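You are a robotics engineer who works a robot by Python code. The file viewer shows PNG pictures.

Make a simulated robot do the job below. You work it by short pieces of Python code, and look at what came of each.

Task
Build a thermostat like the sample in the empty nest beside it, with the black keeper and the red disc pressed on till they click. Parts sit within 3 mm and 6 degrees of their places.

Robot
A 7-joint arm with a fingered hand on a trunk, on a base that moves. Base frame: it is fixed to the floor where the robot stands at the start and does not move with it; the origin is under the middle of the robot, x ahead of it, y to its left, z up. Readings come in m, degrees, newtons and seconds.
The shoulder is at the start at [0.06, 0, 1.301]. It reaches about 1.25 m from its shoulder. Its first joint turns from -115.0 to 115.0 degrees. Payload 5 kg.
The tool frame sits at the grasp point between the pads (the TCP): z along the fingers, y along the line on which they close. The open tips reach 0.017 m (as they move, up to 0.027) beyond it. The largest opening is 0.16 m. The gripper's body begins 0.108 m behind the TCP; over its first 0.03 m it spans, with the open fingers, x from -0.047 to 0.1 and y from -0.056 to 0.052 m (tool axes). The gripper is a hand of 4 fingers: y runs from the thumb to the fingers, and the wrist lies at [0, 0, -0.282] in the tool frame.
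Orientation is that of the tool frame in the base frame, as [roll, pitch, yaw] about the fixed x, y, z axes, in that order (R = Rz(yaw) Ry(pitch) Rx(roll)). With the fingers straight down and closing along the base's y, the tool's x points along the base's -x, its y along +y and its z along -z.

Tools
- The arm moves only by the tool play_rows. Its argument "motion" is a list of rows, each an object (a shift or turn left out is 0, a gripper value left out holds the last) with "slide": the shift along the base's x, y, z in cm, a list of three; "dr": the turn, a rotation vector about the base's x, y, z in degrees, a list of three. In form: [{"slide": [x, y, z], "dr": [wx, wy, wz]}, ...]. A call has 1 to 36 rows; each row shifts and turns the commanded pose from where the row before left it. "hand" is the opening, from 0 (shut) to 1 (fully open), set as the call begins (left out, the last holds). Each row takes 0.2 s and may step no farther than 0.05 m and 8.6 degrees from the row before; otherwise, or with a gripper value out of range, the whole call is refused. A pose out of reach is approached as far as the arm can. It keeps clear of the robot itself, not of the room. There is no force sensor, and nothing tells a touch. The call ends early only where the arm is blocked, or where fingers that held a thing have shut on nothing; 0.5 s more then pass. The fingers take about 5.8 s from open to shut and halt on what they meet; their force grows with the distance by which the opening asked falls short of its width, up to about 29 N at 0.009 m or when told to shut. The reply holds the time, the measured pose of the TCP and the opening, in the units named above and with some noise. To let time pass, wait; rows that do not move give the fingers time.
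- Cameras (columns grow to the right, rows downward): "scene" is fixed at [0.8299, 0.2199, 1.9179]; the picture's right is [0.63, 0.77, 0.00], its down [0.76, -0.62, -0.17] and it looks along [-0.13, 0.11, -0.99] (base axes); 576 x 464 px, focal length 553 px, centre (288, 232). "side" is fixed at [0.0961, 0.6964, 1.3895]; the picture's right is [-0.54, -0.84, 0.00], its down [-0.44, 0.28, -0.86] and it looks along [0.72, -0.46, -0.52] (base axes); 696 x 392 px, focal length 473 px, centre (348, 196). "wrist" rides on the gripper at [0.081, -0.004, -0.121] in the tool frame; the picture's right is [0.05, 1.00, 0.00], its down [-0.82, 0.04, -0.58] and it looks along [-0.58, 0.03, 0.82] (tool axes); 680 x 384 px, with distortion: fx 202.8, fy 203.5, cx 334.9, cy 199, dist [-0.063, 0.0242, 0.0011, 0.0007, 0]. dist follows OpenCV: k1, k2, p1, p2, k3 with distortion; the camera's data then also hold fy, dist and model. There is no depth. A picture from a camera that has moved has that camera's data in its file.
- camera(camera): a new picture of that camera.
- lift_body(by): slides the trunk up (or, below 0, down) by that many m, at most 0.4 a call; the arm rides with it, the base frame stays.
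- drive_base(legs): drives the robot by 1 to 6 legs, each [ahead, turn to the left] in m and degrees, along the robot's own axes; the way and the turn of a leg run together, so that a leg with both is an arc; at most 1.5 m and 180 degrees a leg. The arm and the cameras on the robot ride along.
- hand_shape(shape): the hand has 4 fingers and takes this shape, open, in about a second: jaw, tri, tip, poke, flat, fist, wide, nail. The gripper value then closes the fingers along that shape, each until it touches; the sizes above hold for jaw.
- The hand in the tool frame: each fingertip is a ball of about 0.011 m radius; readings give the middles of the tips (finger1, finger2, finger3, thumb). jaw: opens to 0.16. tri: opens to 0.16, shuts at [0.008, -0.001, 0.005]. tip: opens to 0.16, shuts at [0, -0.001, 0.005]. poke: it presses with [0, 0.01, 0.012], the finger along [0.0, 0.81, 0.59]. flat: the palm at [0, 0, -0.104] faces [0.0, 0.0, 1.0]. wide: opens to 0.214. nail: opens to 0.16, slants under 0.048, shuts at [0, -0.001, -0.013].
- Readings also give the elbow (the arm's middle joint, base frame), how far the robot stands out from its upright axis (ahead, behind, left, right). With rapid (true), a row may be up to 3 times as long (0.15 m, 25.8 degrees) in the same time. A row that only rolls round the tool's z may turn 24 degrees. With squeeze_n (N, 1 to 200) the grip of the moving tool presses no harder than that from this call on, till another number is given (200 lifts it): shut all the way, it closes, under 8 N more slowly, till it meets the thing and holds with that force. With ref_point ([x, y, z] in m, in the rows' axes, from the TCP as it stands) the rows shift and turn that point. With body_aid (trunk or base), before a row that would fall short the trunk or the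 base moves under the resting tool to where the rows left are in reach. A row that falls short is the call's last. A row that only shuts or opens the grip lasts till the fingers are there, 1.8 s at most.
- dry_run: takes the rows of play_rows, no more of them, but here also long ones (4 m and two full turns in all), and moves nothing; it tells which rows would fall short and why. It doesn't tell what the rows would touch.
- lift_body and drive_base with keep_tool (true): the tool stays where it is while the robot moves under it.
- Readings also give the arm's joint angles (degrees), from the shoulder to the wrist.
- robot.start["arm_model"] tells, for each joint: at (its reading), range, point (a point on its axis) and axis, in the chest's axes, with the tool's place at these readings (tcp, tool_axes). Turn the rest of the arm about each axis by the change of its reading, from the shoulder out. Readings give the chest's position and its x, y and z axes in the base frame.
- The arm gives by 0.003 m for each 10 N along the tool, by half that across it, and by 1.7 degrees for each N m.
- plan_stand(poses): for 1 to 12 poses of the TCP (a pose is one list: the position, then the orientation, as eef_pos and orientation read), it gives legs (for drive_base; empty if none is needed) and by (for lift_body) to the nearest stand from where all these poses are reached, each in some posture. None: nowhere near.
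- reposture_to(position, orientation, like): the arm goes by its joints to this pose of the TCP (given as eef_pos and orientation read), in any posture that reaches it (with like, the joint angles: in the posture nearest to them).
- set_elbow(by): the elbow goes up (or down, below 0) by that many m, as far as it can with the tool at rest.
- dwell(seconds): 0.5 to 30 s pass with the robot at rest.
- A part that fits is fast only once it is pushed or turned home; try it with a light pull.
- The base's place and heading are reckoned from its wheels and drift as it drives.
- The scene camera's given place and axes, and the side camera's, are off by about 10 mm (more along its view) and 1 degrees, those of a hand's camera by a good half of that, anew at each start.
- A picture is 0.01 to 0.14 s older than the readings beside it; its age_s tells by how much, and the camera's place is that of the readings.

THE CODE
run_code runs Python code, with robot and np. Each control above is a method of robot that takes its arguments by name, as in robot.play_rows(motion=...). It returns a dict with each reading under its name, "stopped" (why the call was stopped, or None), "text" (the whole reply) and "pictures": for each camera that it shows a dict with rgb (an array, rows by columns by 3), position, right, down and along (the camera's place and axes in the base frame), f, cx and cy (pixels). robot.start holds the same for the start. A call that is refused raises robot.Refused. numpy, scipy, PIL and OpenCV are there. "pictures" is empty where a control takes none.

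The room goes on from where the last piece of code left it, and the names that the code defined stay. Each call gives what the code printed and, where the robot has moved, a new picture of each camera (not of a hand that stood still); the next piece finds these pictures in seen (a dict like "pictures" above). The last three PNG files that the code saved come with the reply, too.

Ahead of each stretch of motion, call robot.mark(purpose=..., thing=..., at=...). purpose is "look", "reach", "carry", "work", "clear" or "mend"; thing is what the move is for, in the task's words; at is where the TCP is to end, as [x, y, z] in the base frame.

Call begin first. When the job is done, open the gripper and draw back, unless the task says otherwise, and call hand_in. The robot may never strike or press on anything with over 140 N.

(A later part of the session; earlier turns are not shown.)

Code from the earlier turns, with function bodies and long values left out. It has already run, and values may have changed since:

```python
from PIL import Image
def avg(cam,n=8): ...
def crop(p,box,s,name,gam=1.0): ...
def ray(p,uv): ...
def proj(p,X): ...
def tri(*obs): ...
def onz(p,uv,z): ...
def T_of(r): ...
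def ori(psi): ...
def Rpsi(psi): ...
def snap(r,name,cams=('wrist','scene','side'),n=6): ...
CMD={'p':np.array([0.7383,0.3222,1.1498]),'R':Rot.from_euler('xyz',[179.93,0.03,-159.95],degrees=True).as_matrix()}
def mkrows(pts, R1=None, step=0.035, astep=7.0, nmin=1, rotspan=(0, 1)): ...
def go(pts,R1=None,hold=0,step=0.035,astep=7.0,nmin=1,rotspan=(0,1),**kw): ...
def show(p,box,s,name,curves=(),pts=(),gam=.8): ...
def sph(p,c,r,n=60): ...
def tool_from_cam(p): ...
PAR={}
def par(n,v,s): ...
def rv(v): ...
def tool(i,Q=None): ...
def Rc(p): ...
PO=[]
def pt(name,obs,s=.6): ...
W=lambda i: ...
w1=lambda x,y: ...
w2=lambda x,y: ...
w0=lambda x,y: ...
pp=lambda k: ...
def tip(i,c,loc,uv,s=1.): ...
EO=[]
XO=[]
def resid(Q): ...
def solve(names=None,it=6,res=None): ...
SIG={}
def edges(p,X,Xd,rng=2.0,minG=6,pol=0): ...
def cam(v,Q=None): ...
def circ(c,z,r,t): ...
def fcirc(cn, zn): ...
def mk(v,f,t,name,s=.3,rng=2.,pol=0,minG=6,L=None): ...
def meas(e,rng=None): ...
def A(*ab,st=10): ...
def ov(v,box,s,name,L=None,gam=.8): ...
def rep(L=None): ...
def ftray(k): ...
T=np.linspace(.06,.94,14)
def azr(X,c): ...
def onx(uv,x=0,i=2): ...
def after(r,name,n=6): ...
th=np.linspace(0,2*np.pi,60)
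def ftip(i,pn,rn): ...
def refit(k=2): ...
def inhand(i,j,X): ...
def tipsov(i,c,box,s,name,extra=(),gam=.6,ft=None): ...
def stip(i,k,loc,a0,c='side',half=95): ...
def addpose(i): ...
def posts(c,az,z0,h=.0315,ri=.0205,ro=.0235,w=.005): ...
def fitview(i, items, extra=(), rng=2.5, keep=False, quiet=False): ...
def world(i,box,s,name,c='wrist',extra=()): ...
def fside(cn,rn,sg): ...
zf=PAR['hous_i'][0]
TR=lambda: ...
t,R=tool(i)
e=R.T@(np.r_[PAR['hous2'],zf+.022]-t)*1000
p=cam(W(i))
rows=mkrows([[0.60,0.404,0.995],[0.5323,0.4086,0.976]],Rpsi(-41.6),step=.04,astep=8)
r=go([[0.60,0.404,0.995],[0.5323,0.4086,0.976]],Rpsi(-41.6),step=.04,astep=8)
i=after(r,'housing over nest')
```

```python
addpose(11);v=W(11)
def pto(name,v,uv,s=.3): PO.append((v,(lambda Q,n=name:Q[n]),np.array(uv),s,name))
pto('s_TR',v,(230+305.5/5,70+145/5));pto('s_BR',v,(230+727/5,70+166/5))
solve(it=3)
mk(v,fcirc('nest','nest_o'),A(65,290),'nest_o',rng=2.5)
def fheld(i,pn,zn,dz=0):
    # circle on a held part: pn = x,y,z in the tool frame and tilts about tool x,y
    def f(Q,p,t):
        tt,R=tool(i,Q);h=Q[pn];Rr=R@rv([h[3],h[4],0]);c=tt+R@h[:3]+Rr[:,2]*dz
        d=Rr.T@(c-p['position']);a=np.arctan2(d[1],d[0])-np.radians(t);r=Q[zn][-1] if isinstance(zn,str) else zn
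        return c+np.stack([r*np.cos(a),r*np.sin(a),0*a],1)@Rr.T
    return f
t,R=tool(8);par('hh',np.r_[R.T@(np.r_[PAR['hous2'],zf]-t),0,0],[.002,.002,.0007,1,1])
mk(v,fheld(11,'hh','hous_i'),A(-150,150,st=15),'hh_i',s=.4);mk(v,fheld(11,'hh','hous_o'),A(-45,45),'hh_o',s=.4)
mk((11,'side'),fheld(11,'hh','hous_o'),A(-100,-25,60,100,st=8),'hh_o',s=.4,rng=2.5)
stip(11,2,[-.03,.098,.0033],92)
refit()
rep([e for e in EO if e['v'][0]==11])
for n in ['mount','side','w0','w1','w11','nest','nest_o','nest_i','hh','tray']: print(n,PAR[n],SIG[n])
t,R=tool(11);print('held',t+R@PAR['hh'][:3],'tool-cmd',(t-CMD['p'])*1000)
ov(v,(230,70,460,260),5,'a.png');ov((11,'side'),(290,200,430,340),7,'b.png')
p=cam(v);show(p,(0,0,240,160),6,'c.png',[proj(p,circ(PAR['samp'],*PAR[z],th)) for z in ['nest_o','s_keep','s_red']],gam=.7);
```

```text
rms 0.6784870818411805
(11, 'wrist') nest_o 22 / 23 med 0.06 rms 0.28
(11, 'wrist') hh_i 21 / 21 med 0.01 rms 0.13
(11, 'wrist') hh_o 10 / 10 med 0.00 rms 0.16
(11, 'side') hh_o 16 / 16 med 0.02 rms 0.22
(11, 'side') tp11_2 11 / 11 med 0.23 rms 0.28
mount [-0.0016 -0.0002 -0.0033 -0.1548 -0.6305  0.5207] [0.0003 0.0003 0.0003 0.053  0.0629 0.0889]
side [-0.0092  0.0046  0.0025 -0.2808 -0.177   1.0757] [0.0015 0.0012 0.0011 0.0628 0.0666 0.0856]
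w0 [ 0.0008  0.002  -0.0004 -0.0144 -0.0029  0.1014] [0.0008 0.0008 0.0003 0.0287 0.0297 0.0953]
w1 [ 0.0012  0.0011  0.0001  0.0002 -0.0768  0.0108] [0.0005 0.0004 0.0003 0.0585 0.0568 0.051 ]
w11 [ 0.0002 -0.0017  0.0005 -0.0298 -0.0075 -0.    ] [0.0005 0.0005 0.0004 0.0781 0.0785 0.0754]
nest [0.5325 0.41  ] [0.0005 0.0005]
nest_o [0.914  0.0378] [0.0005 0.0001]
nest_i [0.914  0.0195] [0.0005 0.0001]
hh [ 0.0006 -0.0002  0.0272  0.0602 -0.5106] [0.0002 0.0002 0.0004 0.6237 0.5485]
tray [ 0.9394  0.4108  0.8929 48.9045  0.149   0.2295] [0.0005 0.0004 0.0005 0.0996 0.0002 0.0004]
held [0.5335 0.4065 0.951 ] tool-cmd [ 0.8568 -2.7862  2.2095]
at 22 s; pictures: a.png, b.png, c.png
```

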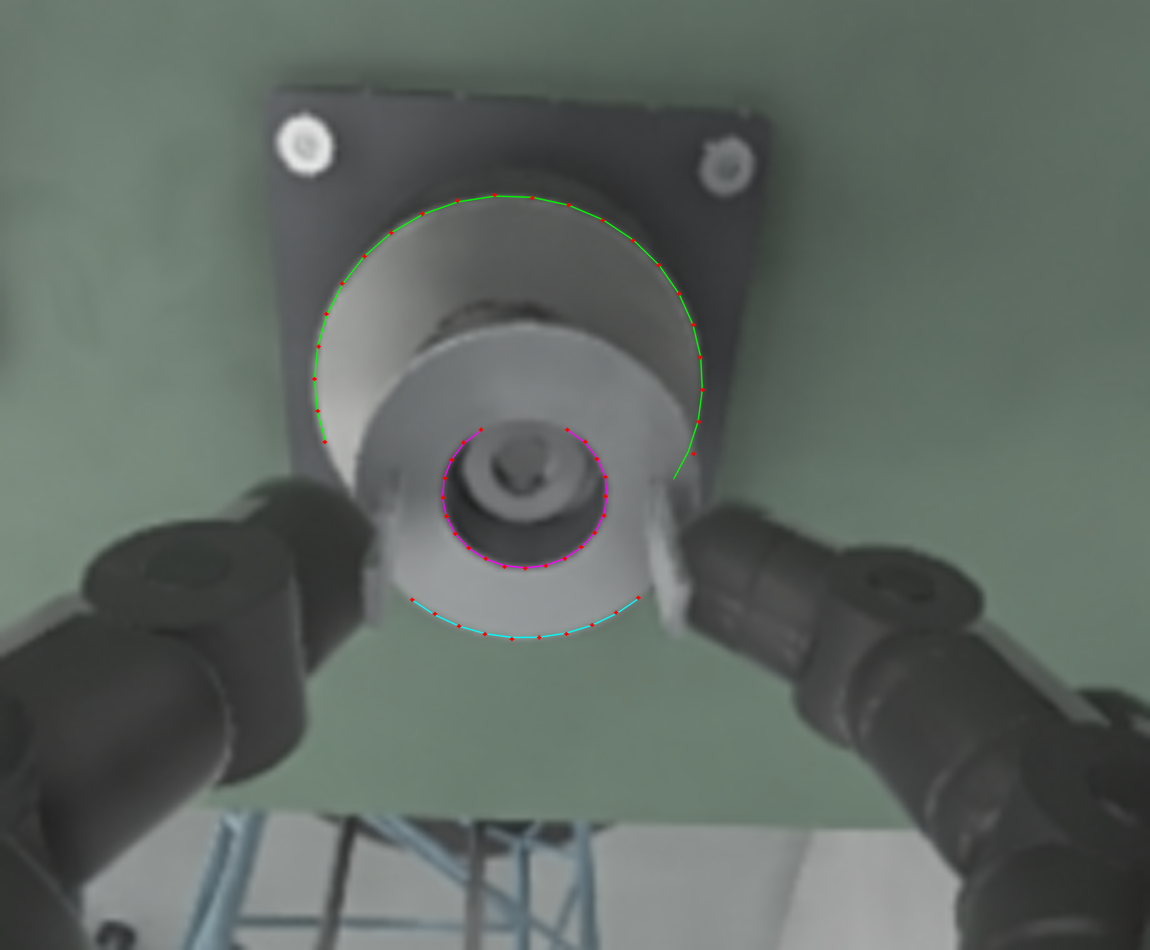

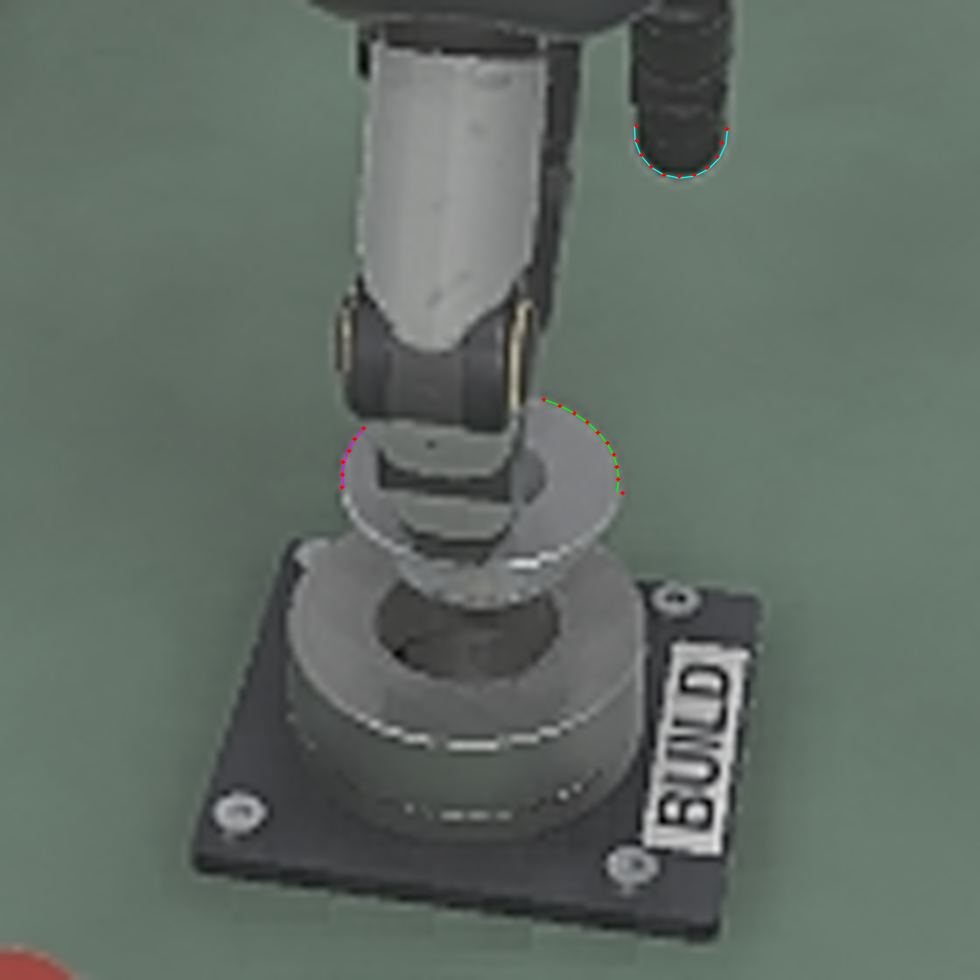

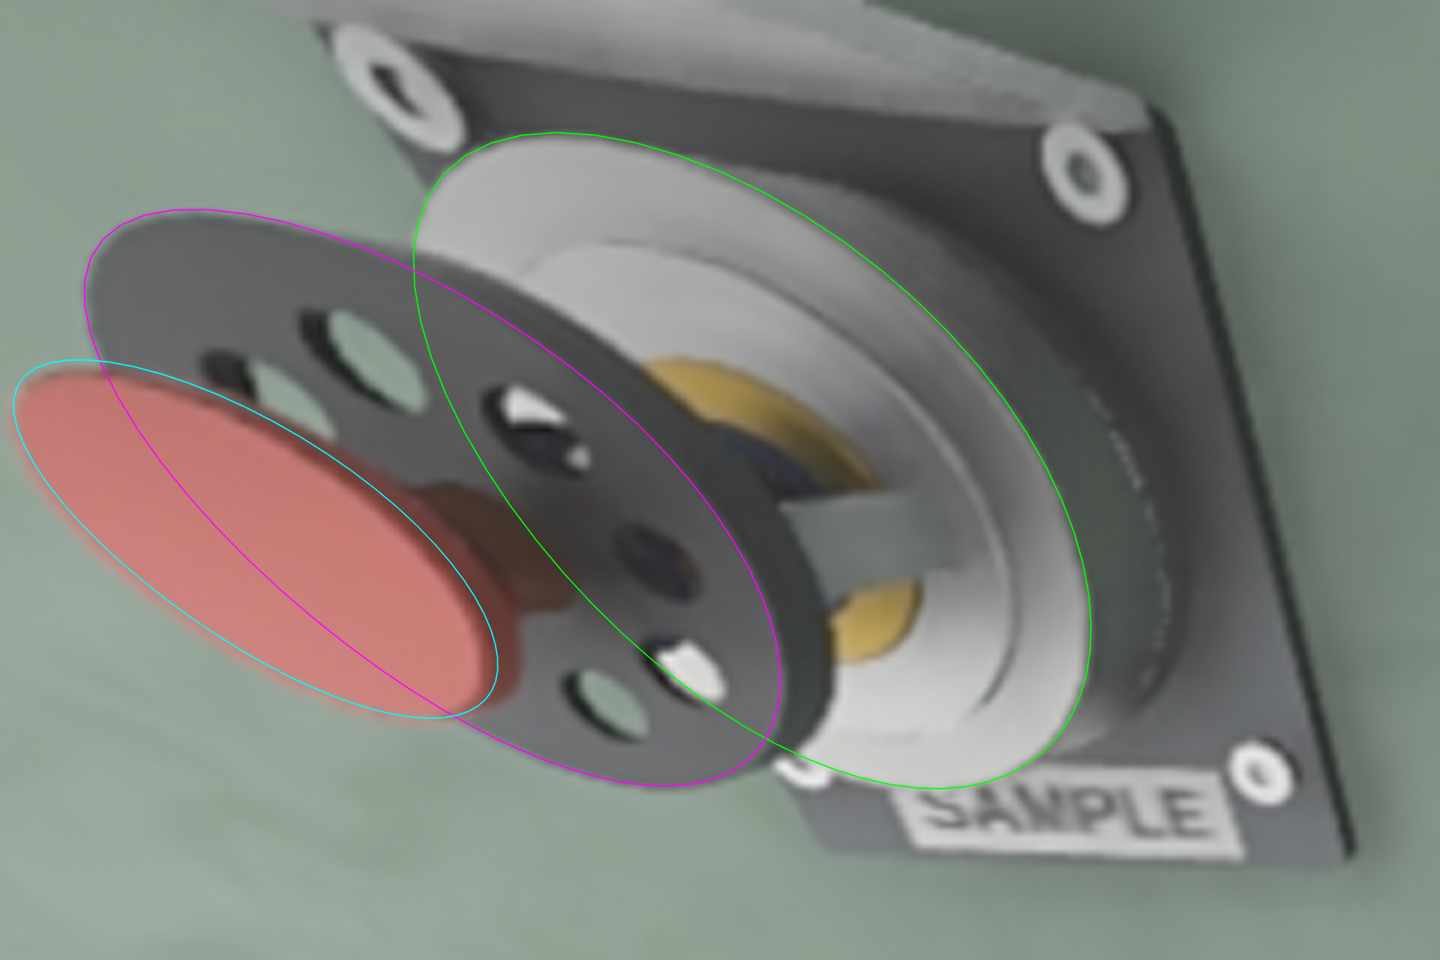

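```python
v=W(11)
mk(v,fcirc('samp','nest_o'),A(-170,-50),'s_nest');mk(v,fcirc('samp','s_keep'),A(-100,-45,75,100,st=8),'s_keep');mk(v,fcirc('samp','s_keepb'),A(110,250),'s_keepb')
pto('ss_BL',v,(1261/6,773/6))
r=go([CMD['p']+[-.001,.0033,-.0125]],step=.008)
i=after(r,'housing above bore')
L=fitview(i,[(fcirc('nest','nest_o'),A(75,280),'nest_o'),(fcirc('samp','nest_o'),A(-170,-60),'s_nest'),(fheld(i,'hh','hous_i'),A(-150,150,st=15),'hh_i'),(fheld(i,'hh','hous_o'),A(-45,45),'hh_o'),(fheld(i,'hh','hous_o'),A(-100,-25,60,100,st=8),'hh_o',(i,'side'))],['hh'],rng=3)
t,R=tool(i);print('held-nest',(t+R@PAR['hh'][:3]-np.r_[PAR['nest'],PAR['nest_o'][0]])*1000)
ov(W(i),(230,70,460,260),5,'a.png',L);ov((i,'side'),(290,220,430,340),7,'b.png',L);
```

```text
rows 3 err mm [-0.6  0.5  0.9] stopped None
12 housing above bore stopped None t 22.9 [0.5307, 0.4124, 0.9644] [179.9, -0.2, 48.7] open 0.0414 [[0.0303, 0.0979, 0.003], [-0.0003, 0.0311, 0.0066], [-0.0292, 0.098, 0.0036], [0.0003, -0.033, 0.0047]] [-44.1, 36.9, -17.7, 129.9, 36.9, 17.6, 55.6]
 tool by cam [0.5307 0.4129 0.9641] minus cmd mm [-0.5863  0.9633  0.5896] rot err [ 0.0183 -0.1022  0.4109]
(12, 'wrist') nest_o 21 / 21 med -0.02 rms 0.26
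(12, 'wrist') s_nest 12 / 12 med 0.02 rms 0.34
(12, 'wrist') hh_i 21 / 21 med 0.01 rms 0.16
(12, 'wrist') hh_o 9 / 10 med 0.03 rms 0.34
(12, 'side') hh_o 15 / 16 med 0.07 rms 0.31
w [ 0.0015 -0.0018  0.0006 -0.0384 -0.0296 -0.0923] tool [0.5322 0.411  0.9647] minus cmd [ 0.9119 -0.8589  1.1851]
hh [ 0.0005 -0.0002  0.0273  0.3358 -0.7613] [0.0002 0.0001 0.0003 0.6463 0.5368]
held-nest [-0.0245  1.5541 23.3398]
at 23 s; pictures: scene, wrist, side, a.png, b.png
```

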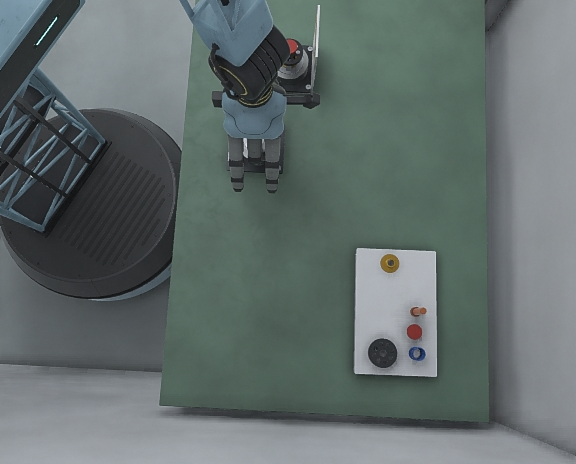

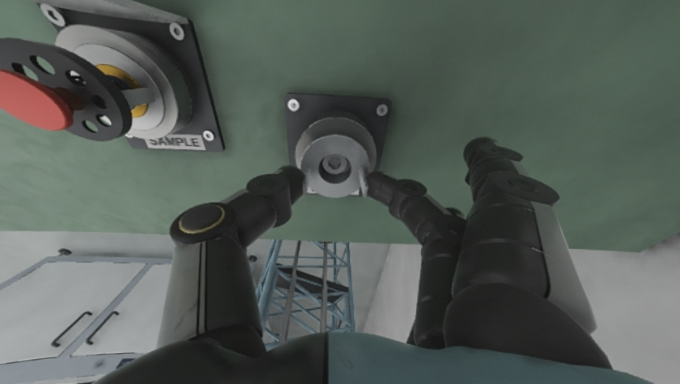

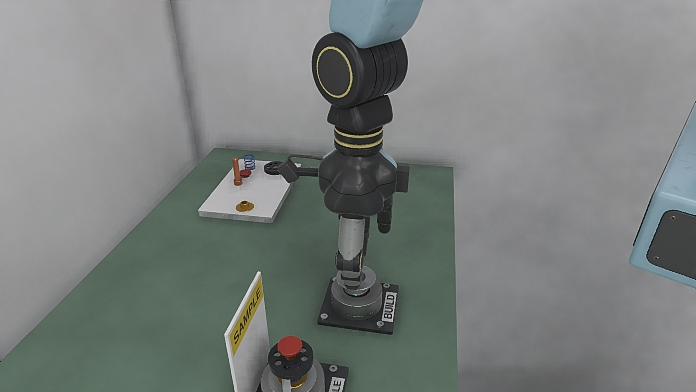

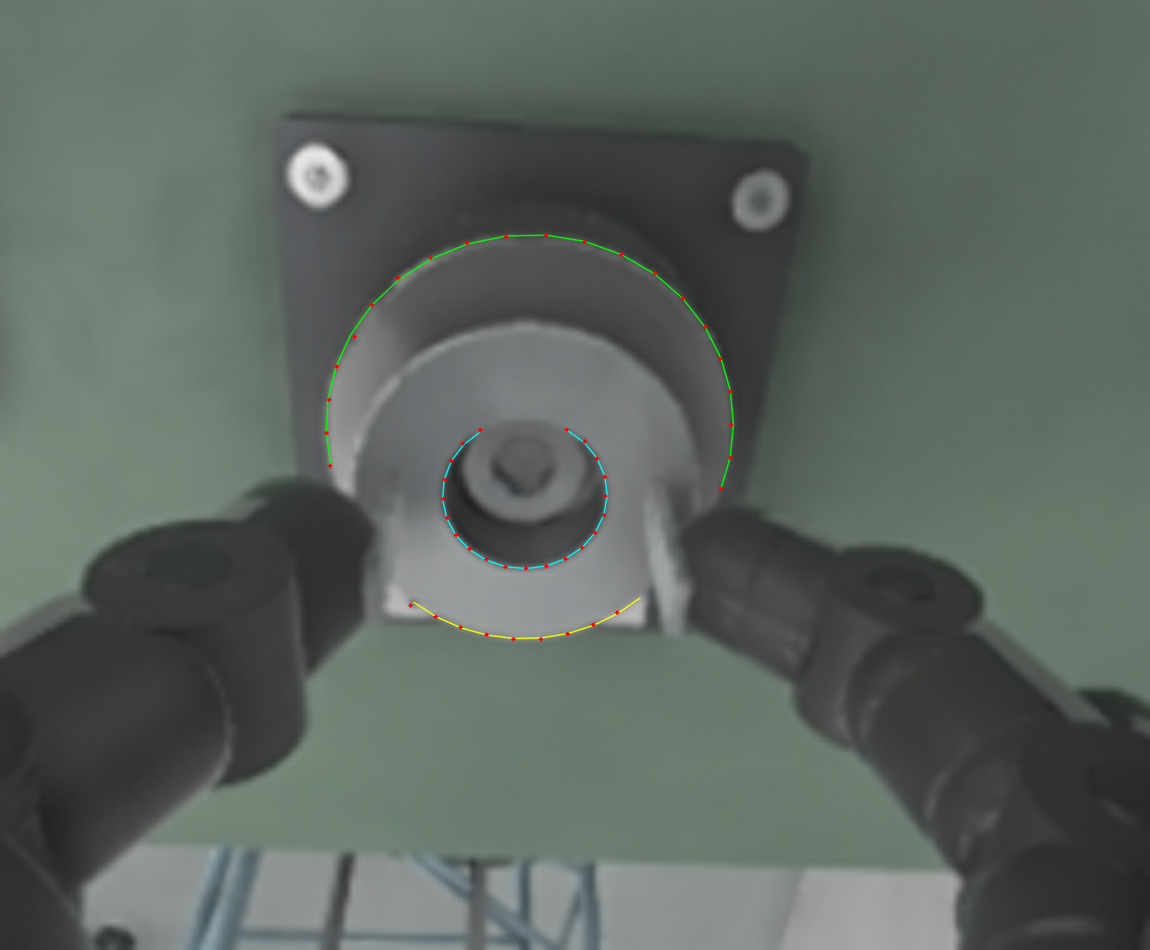

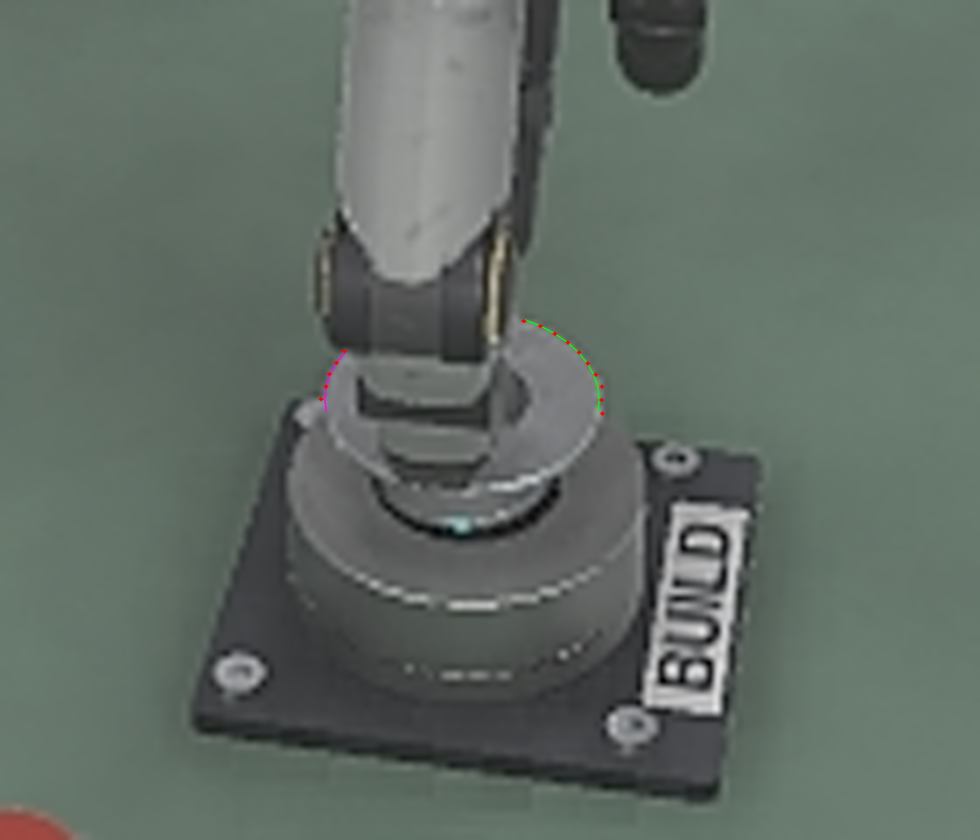

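```python
def rel(ds,**kw):
    rows=[{'slide':[float(x)/10 for x in d]} for d in ds]
    r=robot.play_rows(motion=rows,**kw);CMD['p']=CMD['p']+np.sum(ds,0)/1000
    print('err mm',(np.array(r['eef_pos'])-CMD['p'])*1000,'stopped',r['stopped'])
    if r['stopped']: print(r['text'])
    return r
r=rel([[0,-1.3,-1],[0,0,-2],[0,0,-3],[0,0,-4],[0,0,-5],[0,0,-4],[0,0,-2]])
i=after(r,'housing seated')
L=fitview(i,[(fcirc('nest','nest_o'),A(105,255),'nest_o'),(fcirc('samp','nest_o'),A(-170,-70),'s_nest'),(fheld(i,'hh','hous_i'),A(-150,150,st=15),'hh_i'),(fheld(i,'hh','hous_o'),A(-45,45),'hh_o')],['hh'],rng=3)
t,R=tool(i);print('held-nest',(t+R@PAR['hh'][:3]-np.r_[PAR['nest'],PAR['nest_o'][0]])*1000)
ov(W(i),(230,70,460,260),5,'a.png',L);ov((i,'side'),(290,220,430,340),7,'b.png',L);
```

```text
err mm [-0.8 -0.8  0.9] stopped None
13 housing seated stopped None t 24.5 [0.5305, 0.4098, 0.9434] [-180.0, -0.1, 48.7] open 0.0414 [[0.0303, 0.0979, 0.003], [-0.0003, 0.0311, 0.0066], [-0.0292, 0.098, 0.0036], [0.0003, -0.033, 0.0047]] [-41.8, 39.2, -15.0, 129.5, 38.3, 15.3, 54.1]
 tool by cam [0.531  0.4118 0.9437] minus cmd mm [-0.2939  1.2239  1.1969] rot err [-0.006  -0.011   0.3967]
(13, 'wrist') nest_o 15 / 16 med 0.14 rms 0.26
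(13, 'wrist') s_nest 11 / 11 med -0.08 rms 0.43
(13, 'wrist') hh_i 21 / 21 med 0.01 rms 0.14
(13, 'wrist') hh_o 10 / 10 med -0.04 rms 0.12
w [ 0.0012 -0.0017  0.0003 -0.013  -0.0046 -0.1268] tool [0.5322 0.4101 0.944 ] minus cmd [ 0.8718 -0.4895  1.5406]
hh [ 0.0004 -0.0001  0.0271 -0.1536 -0.4701] [0.0003 0.0001 0.0006 0.678  0.6184]
held-nest [-0.0398  0.5098  2.9137]
at 25 s; pictures: scene, wrist, side, a.png, b.png
```

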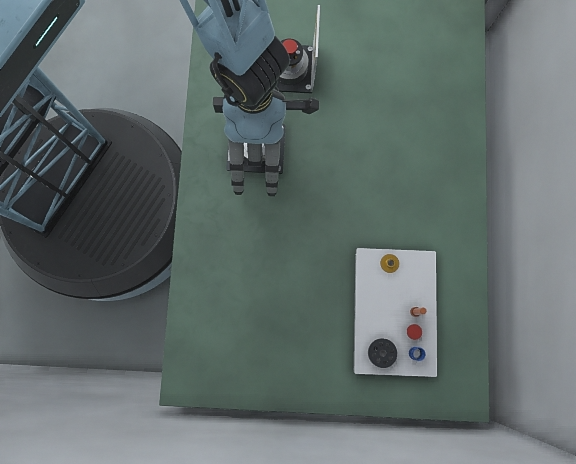

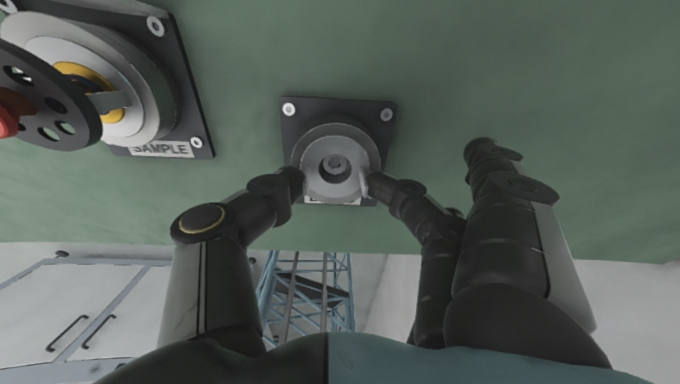

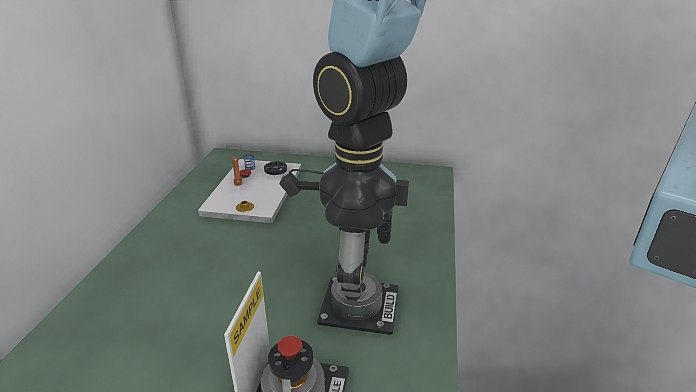

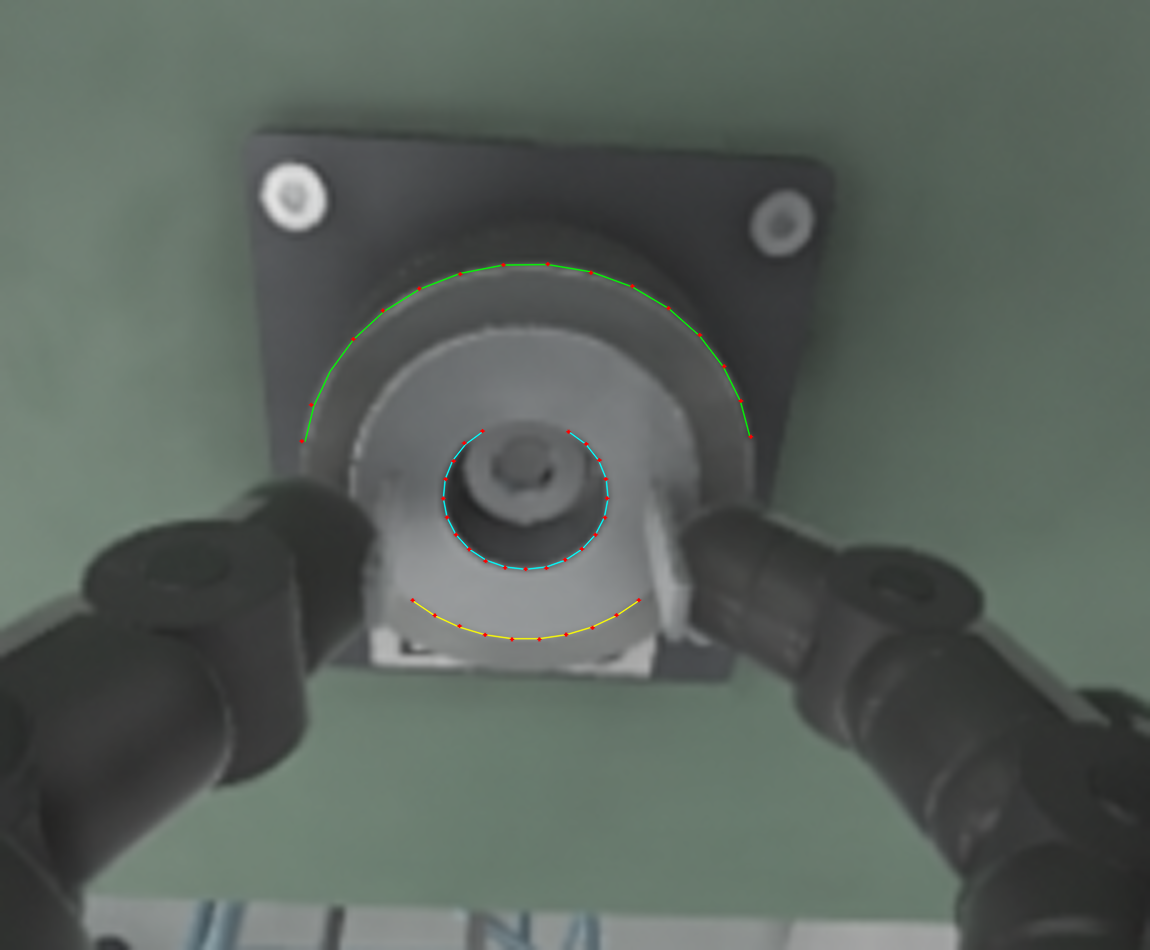

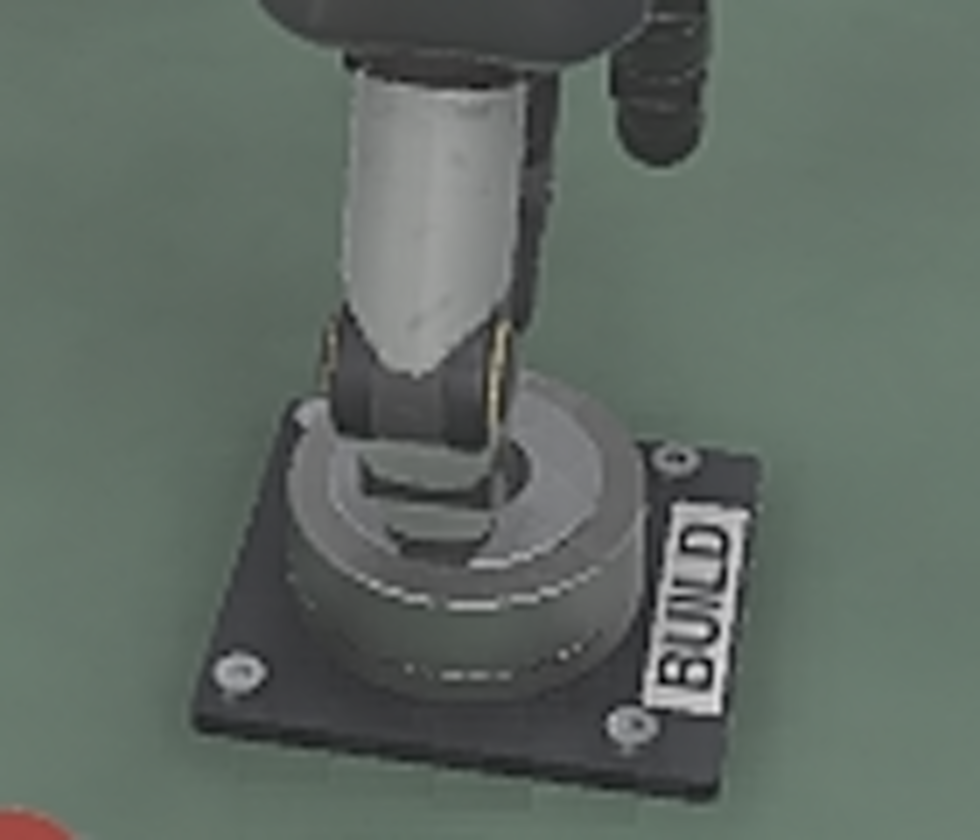

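```python
robot.mark(purpose='clear',thing='thermostat housing',at=[0.5313,0.4106,0.985])
r=robot.play_rows(motion=[{'slide':[0,0,0]}],hand=.056/.16)
print(r['opening'])
robot.mark(purpose='reach',thing='copper pin',at=[0.962,0.4366,0.948])
r=go([CMD['p']+[0,0,.062],[0.93,0.4366,1.0],[0.962,0.4366,0.982]],Rpsi(48.4),step=.04,astep=8.4,rotspan=(.12,1))
i=after(r,'over pin')
def pinsil(i,c='wrist',cn='pin',z0=905,z1=953):
    p=cam((i,c));return [fside(cn,'pin_r',s)(PAR,p,np.array([z0,z1],float)) for s in (1,-1)]
world(i,(200,70,500,260),4,'a.png',extra=pinsil(i)+[circ(PAR['pin'],*PAR['pin_t'],th)]);
world(i,(300,240,420,340),9,'b.png','side',extra=posts(PAR['nest'],138.4,.9168,ro=.0225));
```

```text
0.0553
rows 16 err mm [ 0.6 -0.9  0.7] stopped None
14 over pin stopped None t 29.8 [0.9626, 0.4357, 0.9827] [179.9, -0.4, 138.6] open 0.0553 [[0.0302, 0.1228, -0.012], [0.0002, 0.0384, 0.0059], [-0.0296, 0.1219, -0.0121], [-0.0001, -0.041, 0.0041]] [-9.2, 60.1, -3.8, 67.7, 4.7, 52.4, -24.1]
 tool by cam [0.9605 0.4362 0.9819] minus cmd mm [-1.5212 -0.3794 -0.1241] rot err [0.3669 0.0921 0.1825]
at 30 s; pictures: scene, wrist, side, a.png, b.png
```

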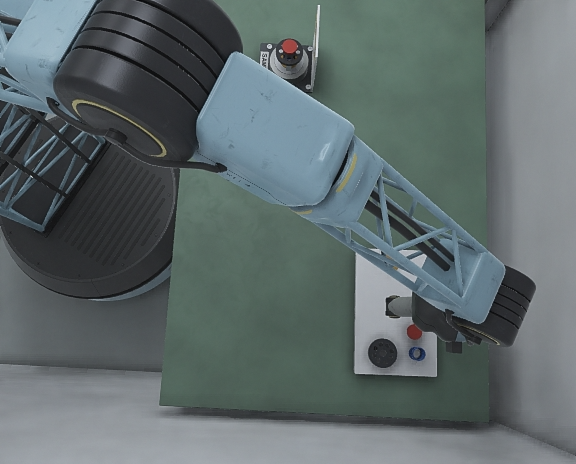

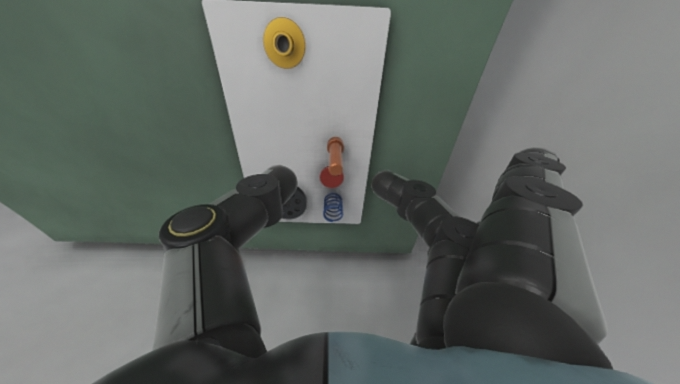

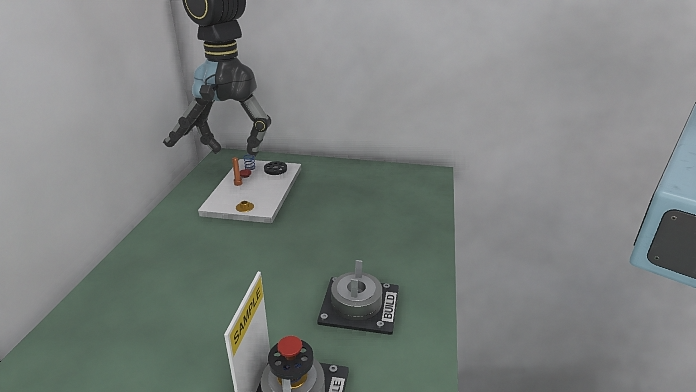

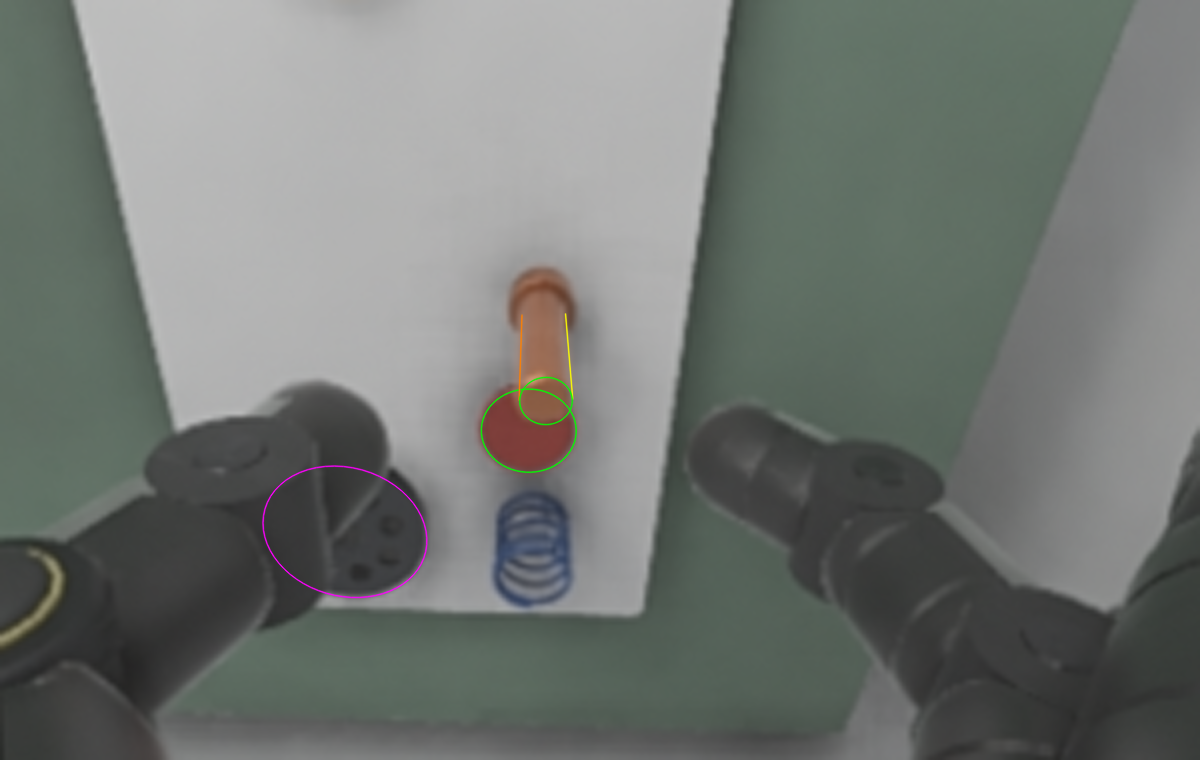

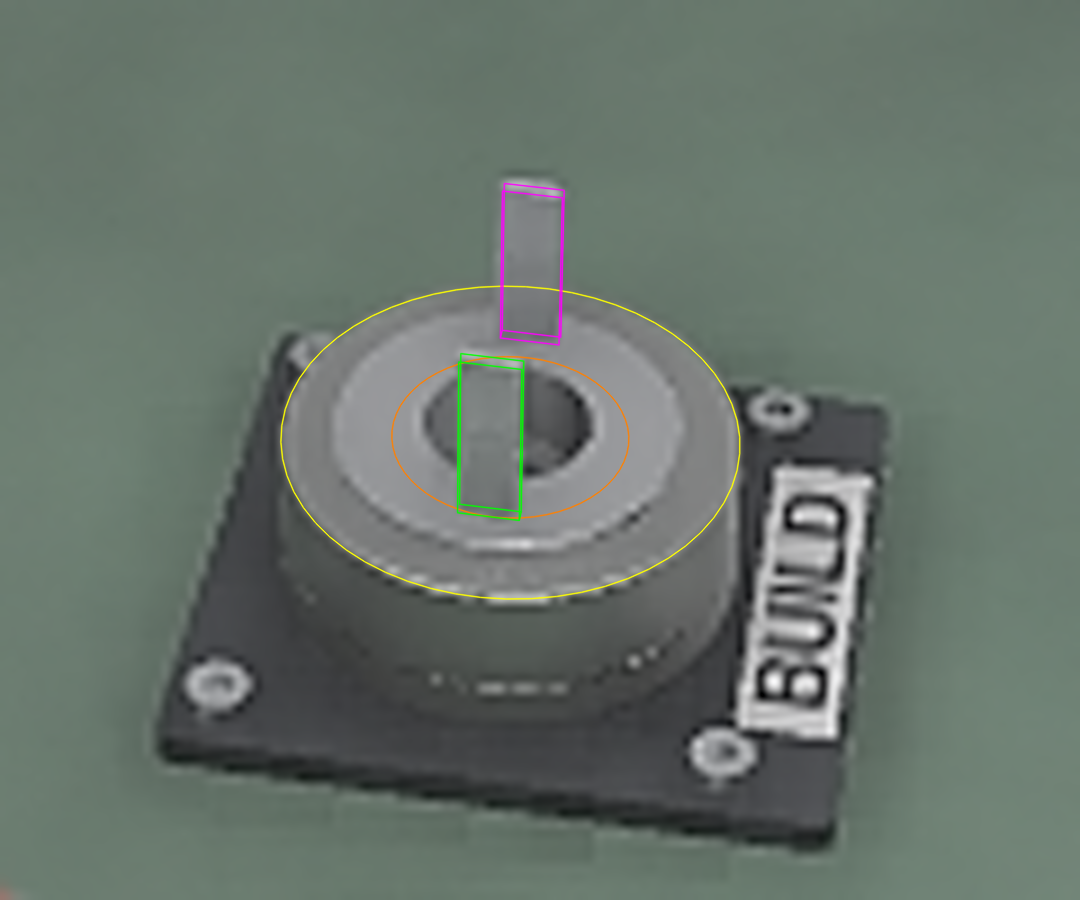

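```python
PINI=lambda z0=912,z1=935:[(fside('pin','pin_r',s),np.linspace(z0,z1,8),'pin_s') for s in (1,-1)]
L=fitview(i,[(fcirc('brass','brass_t'),A(-180,170,st=15),'brass'),(ftray(1),T,'tray1'),(ftray(2),T*.5,'tray2'),(ftray(0),.4+T*.6,'tray0'),(fcirc('red','red_t'),A(-90,90,st=15),'red')]+PINI(),keep=True)
par('bh',PAR['nest'],1);par('bh_i',[.9168,.0137],1);par('bh_o',[.9168,.0285],1)
XO[2:]=[lambda Q:np.array([Q['bh_i'][0]-Q['bh_o'][0],Q['bh_i'][1]-Q['hous_i'][1],Q['bh_o'][1]-Q['hous_o'][1]])/.00005]
mk((i,'side'),fcirc('bh','bh_i'),A(-150,-25,60,120),'bh_i');mk((i,'side'),fcirc('bh','bh_o'),A(-90,-25,15,90),'bh_o',minG=4)
stip(i,1,[0,.0384,.006],62,half=80);stip(i,0,[.03,.1224,-.012],140,half=80)
refit(1)
for n in ['mount','w14','nest','nest_o','bh','bh_i','pin','pin_t','tray','s_keep','s_keepb','s_red']: print(n,PAR[n],SIG[n])
t,R=tool(i);print('pin in tool',R.T@(np.r_[PAR['pin'],.943]-t)*1000,'tool-cmd',(t-CMD['p'])*1000)
dxy=(PAR['pin']-t[:2])*.7
r=go([np.r_[CMD['p'][:2]+dxy,.9465]],step=.009,hand=.022/.16,nmin=7)
i=after(r,'at pin')
L=fitview(i,[(fcirc('brass','brass_t'),A(-180,170,st=15),'brass'),(ftray(1),T*.5,'tray1'),(ftray(2),T*.4,'tray2')]+PINI(908,925))
t,R=tool(i);print('pin in tool',R.T@(np.r_[PAR['pin'],.943]-t)*1000)
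ov(W(i),(230,10,460,260),4,'a.png',L);tipsov(i,'side',(160,110,300,220),8,'b.png');
```

```text
(14, 'wrist') brass 24 / 24 med 0.34 rms 0.41
(14, 'wrist') tray1 14 / 14 med 0.19 rms 0.20
(14, 'wrist') tray2 14 / 14 med 0.01 rms 0.15
(14, 'wrist') tray0 10 / 14 med 0.12 rms 0.15
(14, 'wrist') red 13 / 13 med 0.02 rms 0.13
(14, 'wrist') pin_s 5 / 8 med -0.02 rms 0.14
(14, 'wrist') pin_s 7 / 8 med -0.55 rms 0.57
w [ 0.      0.0002  0.0002  0.058  -0.0998  0.0516] tool [0.9605 0.4364 0.9821] minus cmd [-1.5136 -0.1682  0.0795]
rms 0.6758310982453475
mount [-0.0016 -0.0003 -0.0033 -0.1757 -0.6453  0.532 ] [0.0002 0.0003 0.0003 0.0481 0.0548 0.0834]
w14 [ 0.0001  0.0003  0.0002  0.0222 -0.0563  0.049 ] [0.0004 0.0004 0.0003 0.0703 0.0722 0.057 ]
nest [0.5325 0.4099] [0.0005 0.0005]
nest_o [0.9141 0.0378] [0.0005 0.0001]
bh [0.5312 0.4112] [0.0027 0.0018]
bh_i [0.9184 0.0137] [0.0028 0.0001]
pin [0.9622 0.4366] [0.0004 0.0004]
pin_t [0.9528 0.0055] [0.0005 0.0002]
tray [ 0.9394  0.4107  0.8929 48.8752  0.149   0.2294] [0.0004 0.0004 0.0005 0.0924 0.0002 0.0004]
s_keep [0.9526 0.026 ] [0.0005 0.0001]
s_keepb [0.9443 0.0258] [0.0005 0.0001]
s_red [0.9701 0.0141] [0.0006 0.0002]
pin in tool [-1.32    0.8941 39.0601] tool-cmd [-1.3977 -0.1124  0.0615]
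rows 7 err mm [ 1.0104  0.5553 -0.5   ] stopped None
15 at pin stopped None t 31.7 [0.9641, 0.4372, 0.946] [179.8, -0.3, 138.4] open 0.0202 [[0.0298, 0.1177, -0.0087], [-0.0002, 0.0212, 0.0054], [-0.0298, 0.1175, -0.0098], [0.0001, -0.0241, 0.005]] [-9.1, 62.9, -3.6, 66.8, 4.7, 50.4, -24.0]
 tool by cam [0.9635 0.4373 0.945 ] minus cmd mm [ 0.3782  0.6119 -1.5269] rot err [0.234  0.0182 0.1063]
(15, 'wrist') brass 24 / 24 med 0.34 rms 0.44
(15, 'wrist') tray1 14 / 14 med 0.20 rms 0.20
(15, 'wrist') tray2 12 / 14 med -0.06 rms 0.40
(15, 'wrist') pin_s 8 / 8 med -0.50 rms 0.51
(15, 'wrist') pin_s 5 / 8 med 0.75 rms 0.70
w [-0.0007 -0.0001  0.0016  0.0592 -0.0193 -0.0122] tool [0.9628 0.4371 0.9465] minus cmd [-0.3147  0.4804  0.0425]
pin in tool [ 0.0692 -0.8515  3.5395]
at 32 s; pictures: scene, wrist, side, a.png, b.png
```

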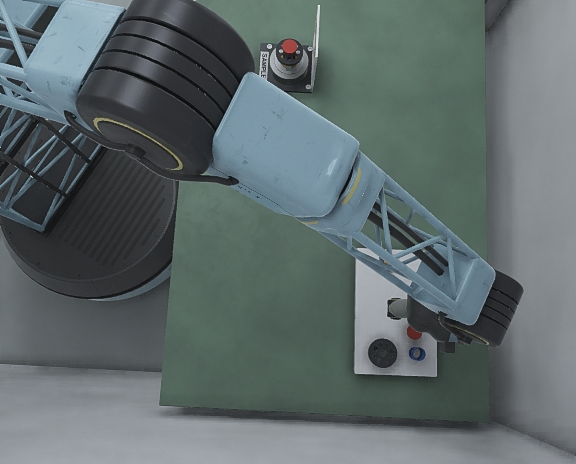

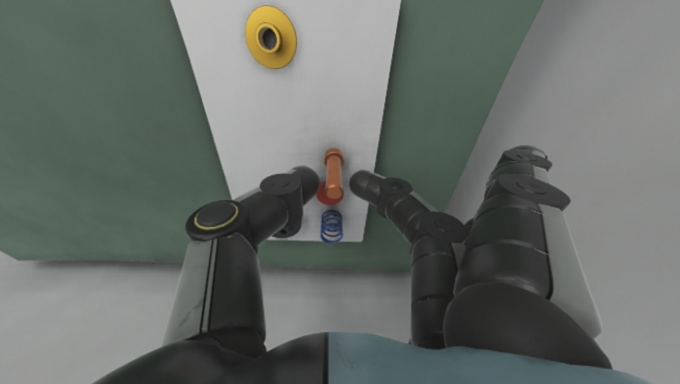

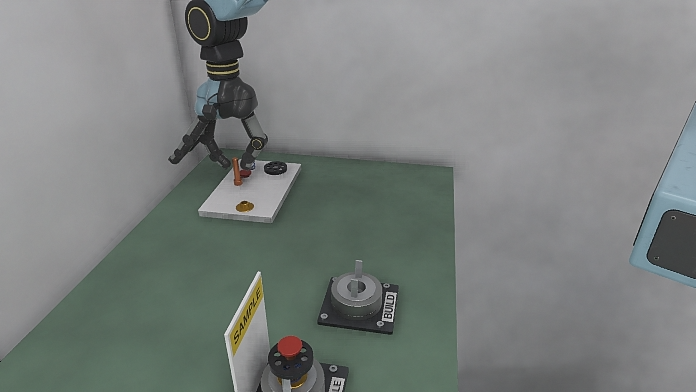

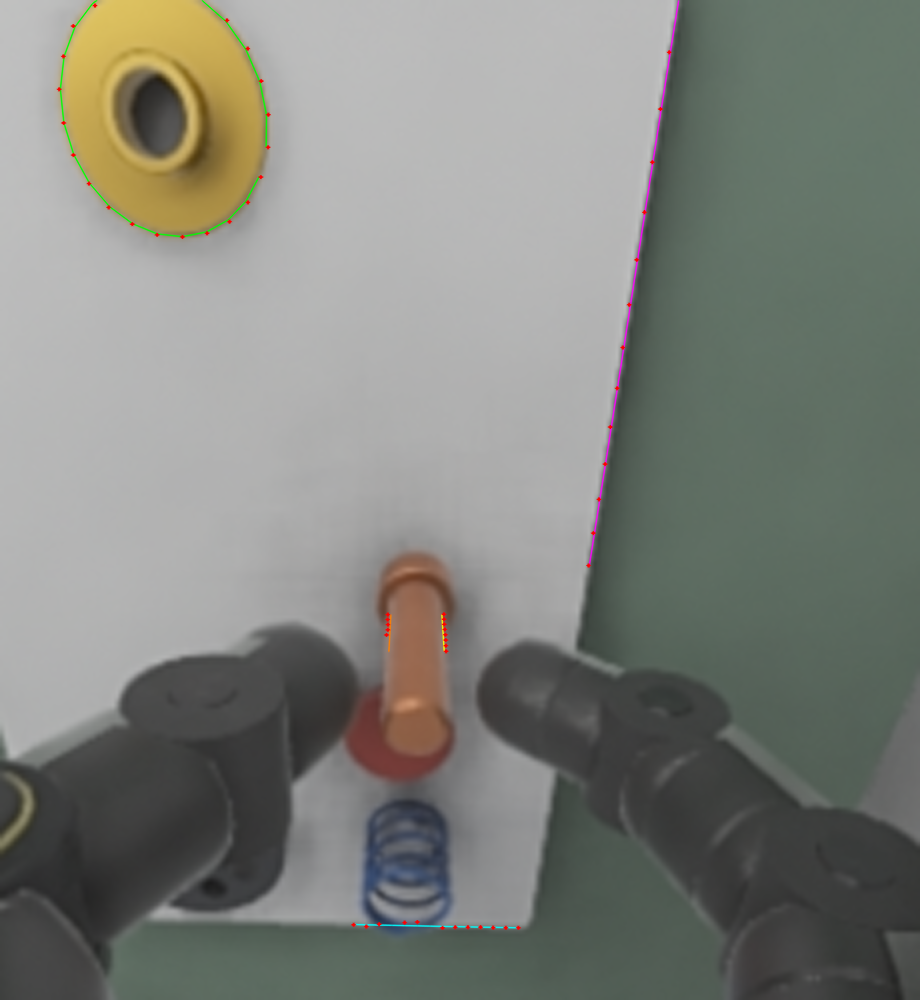

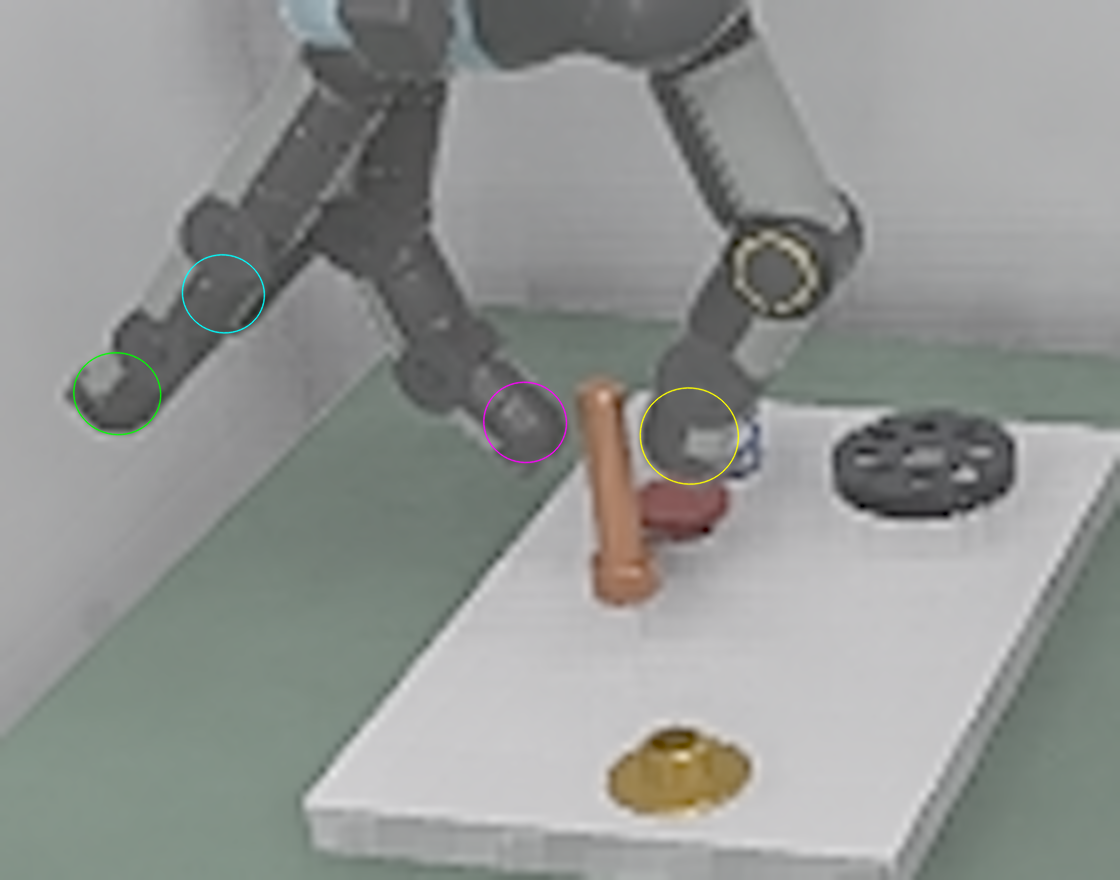

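```python
r=robot.play_rows(motion=[{'slide':[0,0,0]}],hand=0,squeeze_n=6)
i=after(r,'pin gripped')
a=show(cam(W(i)),(290,130,380,220),7,'a.png')
if 0.006<r['opening']<0.0125:
    robot.mark(purpose='carry',thing='copper pin',at=[0.5325,0.41,0.96])
    r=go([CMD['p']+[0,0,.025],CMD['p']+[-.015,0,.05]],step=.011)
    i=after(r,'pin lifted')
b=show(cam(W(i)),(290,130,380,220),7,'a.png',[proj(cam(W(i)),inhand(i,15,x)) for x in pinsil(15)+[circ(PAR['pin'],*PAR['pin_t'],th),circ(PAR['pin'],.8929,.0085,th)]])
Image.fromarray(np.hstack([a,b])).save('a.png');show(cam((i,'side')),(170,90,310,200),8,'b.png');
```

```text
16 pin gripped stopped None t 33.1 [0.9641, 0.4372, 0.9458] [179.8, -0.3, 138.4] open 0.0077 [[0.0306, 0.1078, -0.0017], [-0.0002, 0.0147, 0.0064], [-0.0303, 0.1083, -0.0009], [0.0001, -0.0159, 0.0046]] [-9.1, 62.9, -3.6, 66.8, 4.7, 50.4, -24.0]
 tool by cam [0.9635 0.4373 0.9449] minus cmd mm [ 0.3686  0.606  -1.6294] rot err [0.2318 0.0224 0.1053]
rows 7 err mm [-1.0896 -0.7447  0.9   ] stopped None
17 pin lifted stopped None t 34.9 [0.947, 0.4359, 0.9974] [-179.8, -0.2, 138.6] open 0.0072 [[0.0303, 0.1021, 0.0024], [0.0001, 0.0146, 0.0058], [-0.0295, 0.1013, 0.0017], [0.0001, -0.0159, 0.0046]] [-9.7, 57.7, -3.8, 70.7, 4.3, 52.0, -23.4]
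 tool by cam [0.9476 0.4372 0.9967] minus cmd mm [-0.5061  0.5944  0.1582] rot err [0.0438 0.1855 0.1827]
at 35 s; pictures: scene, wrist, side, a.png, b.png
```

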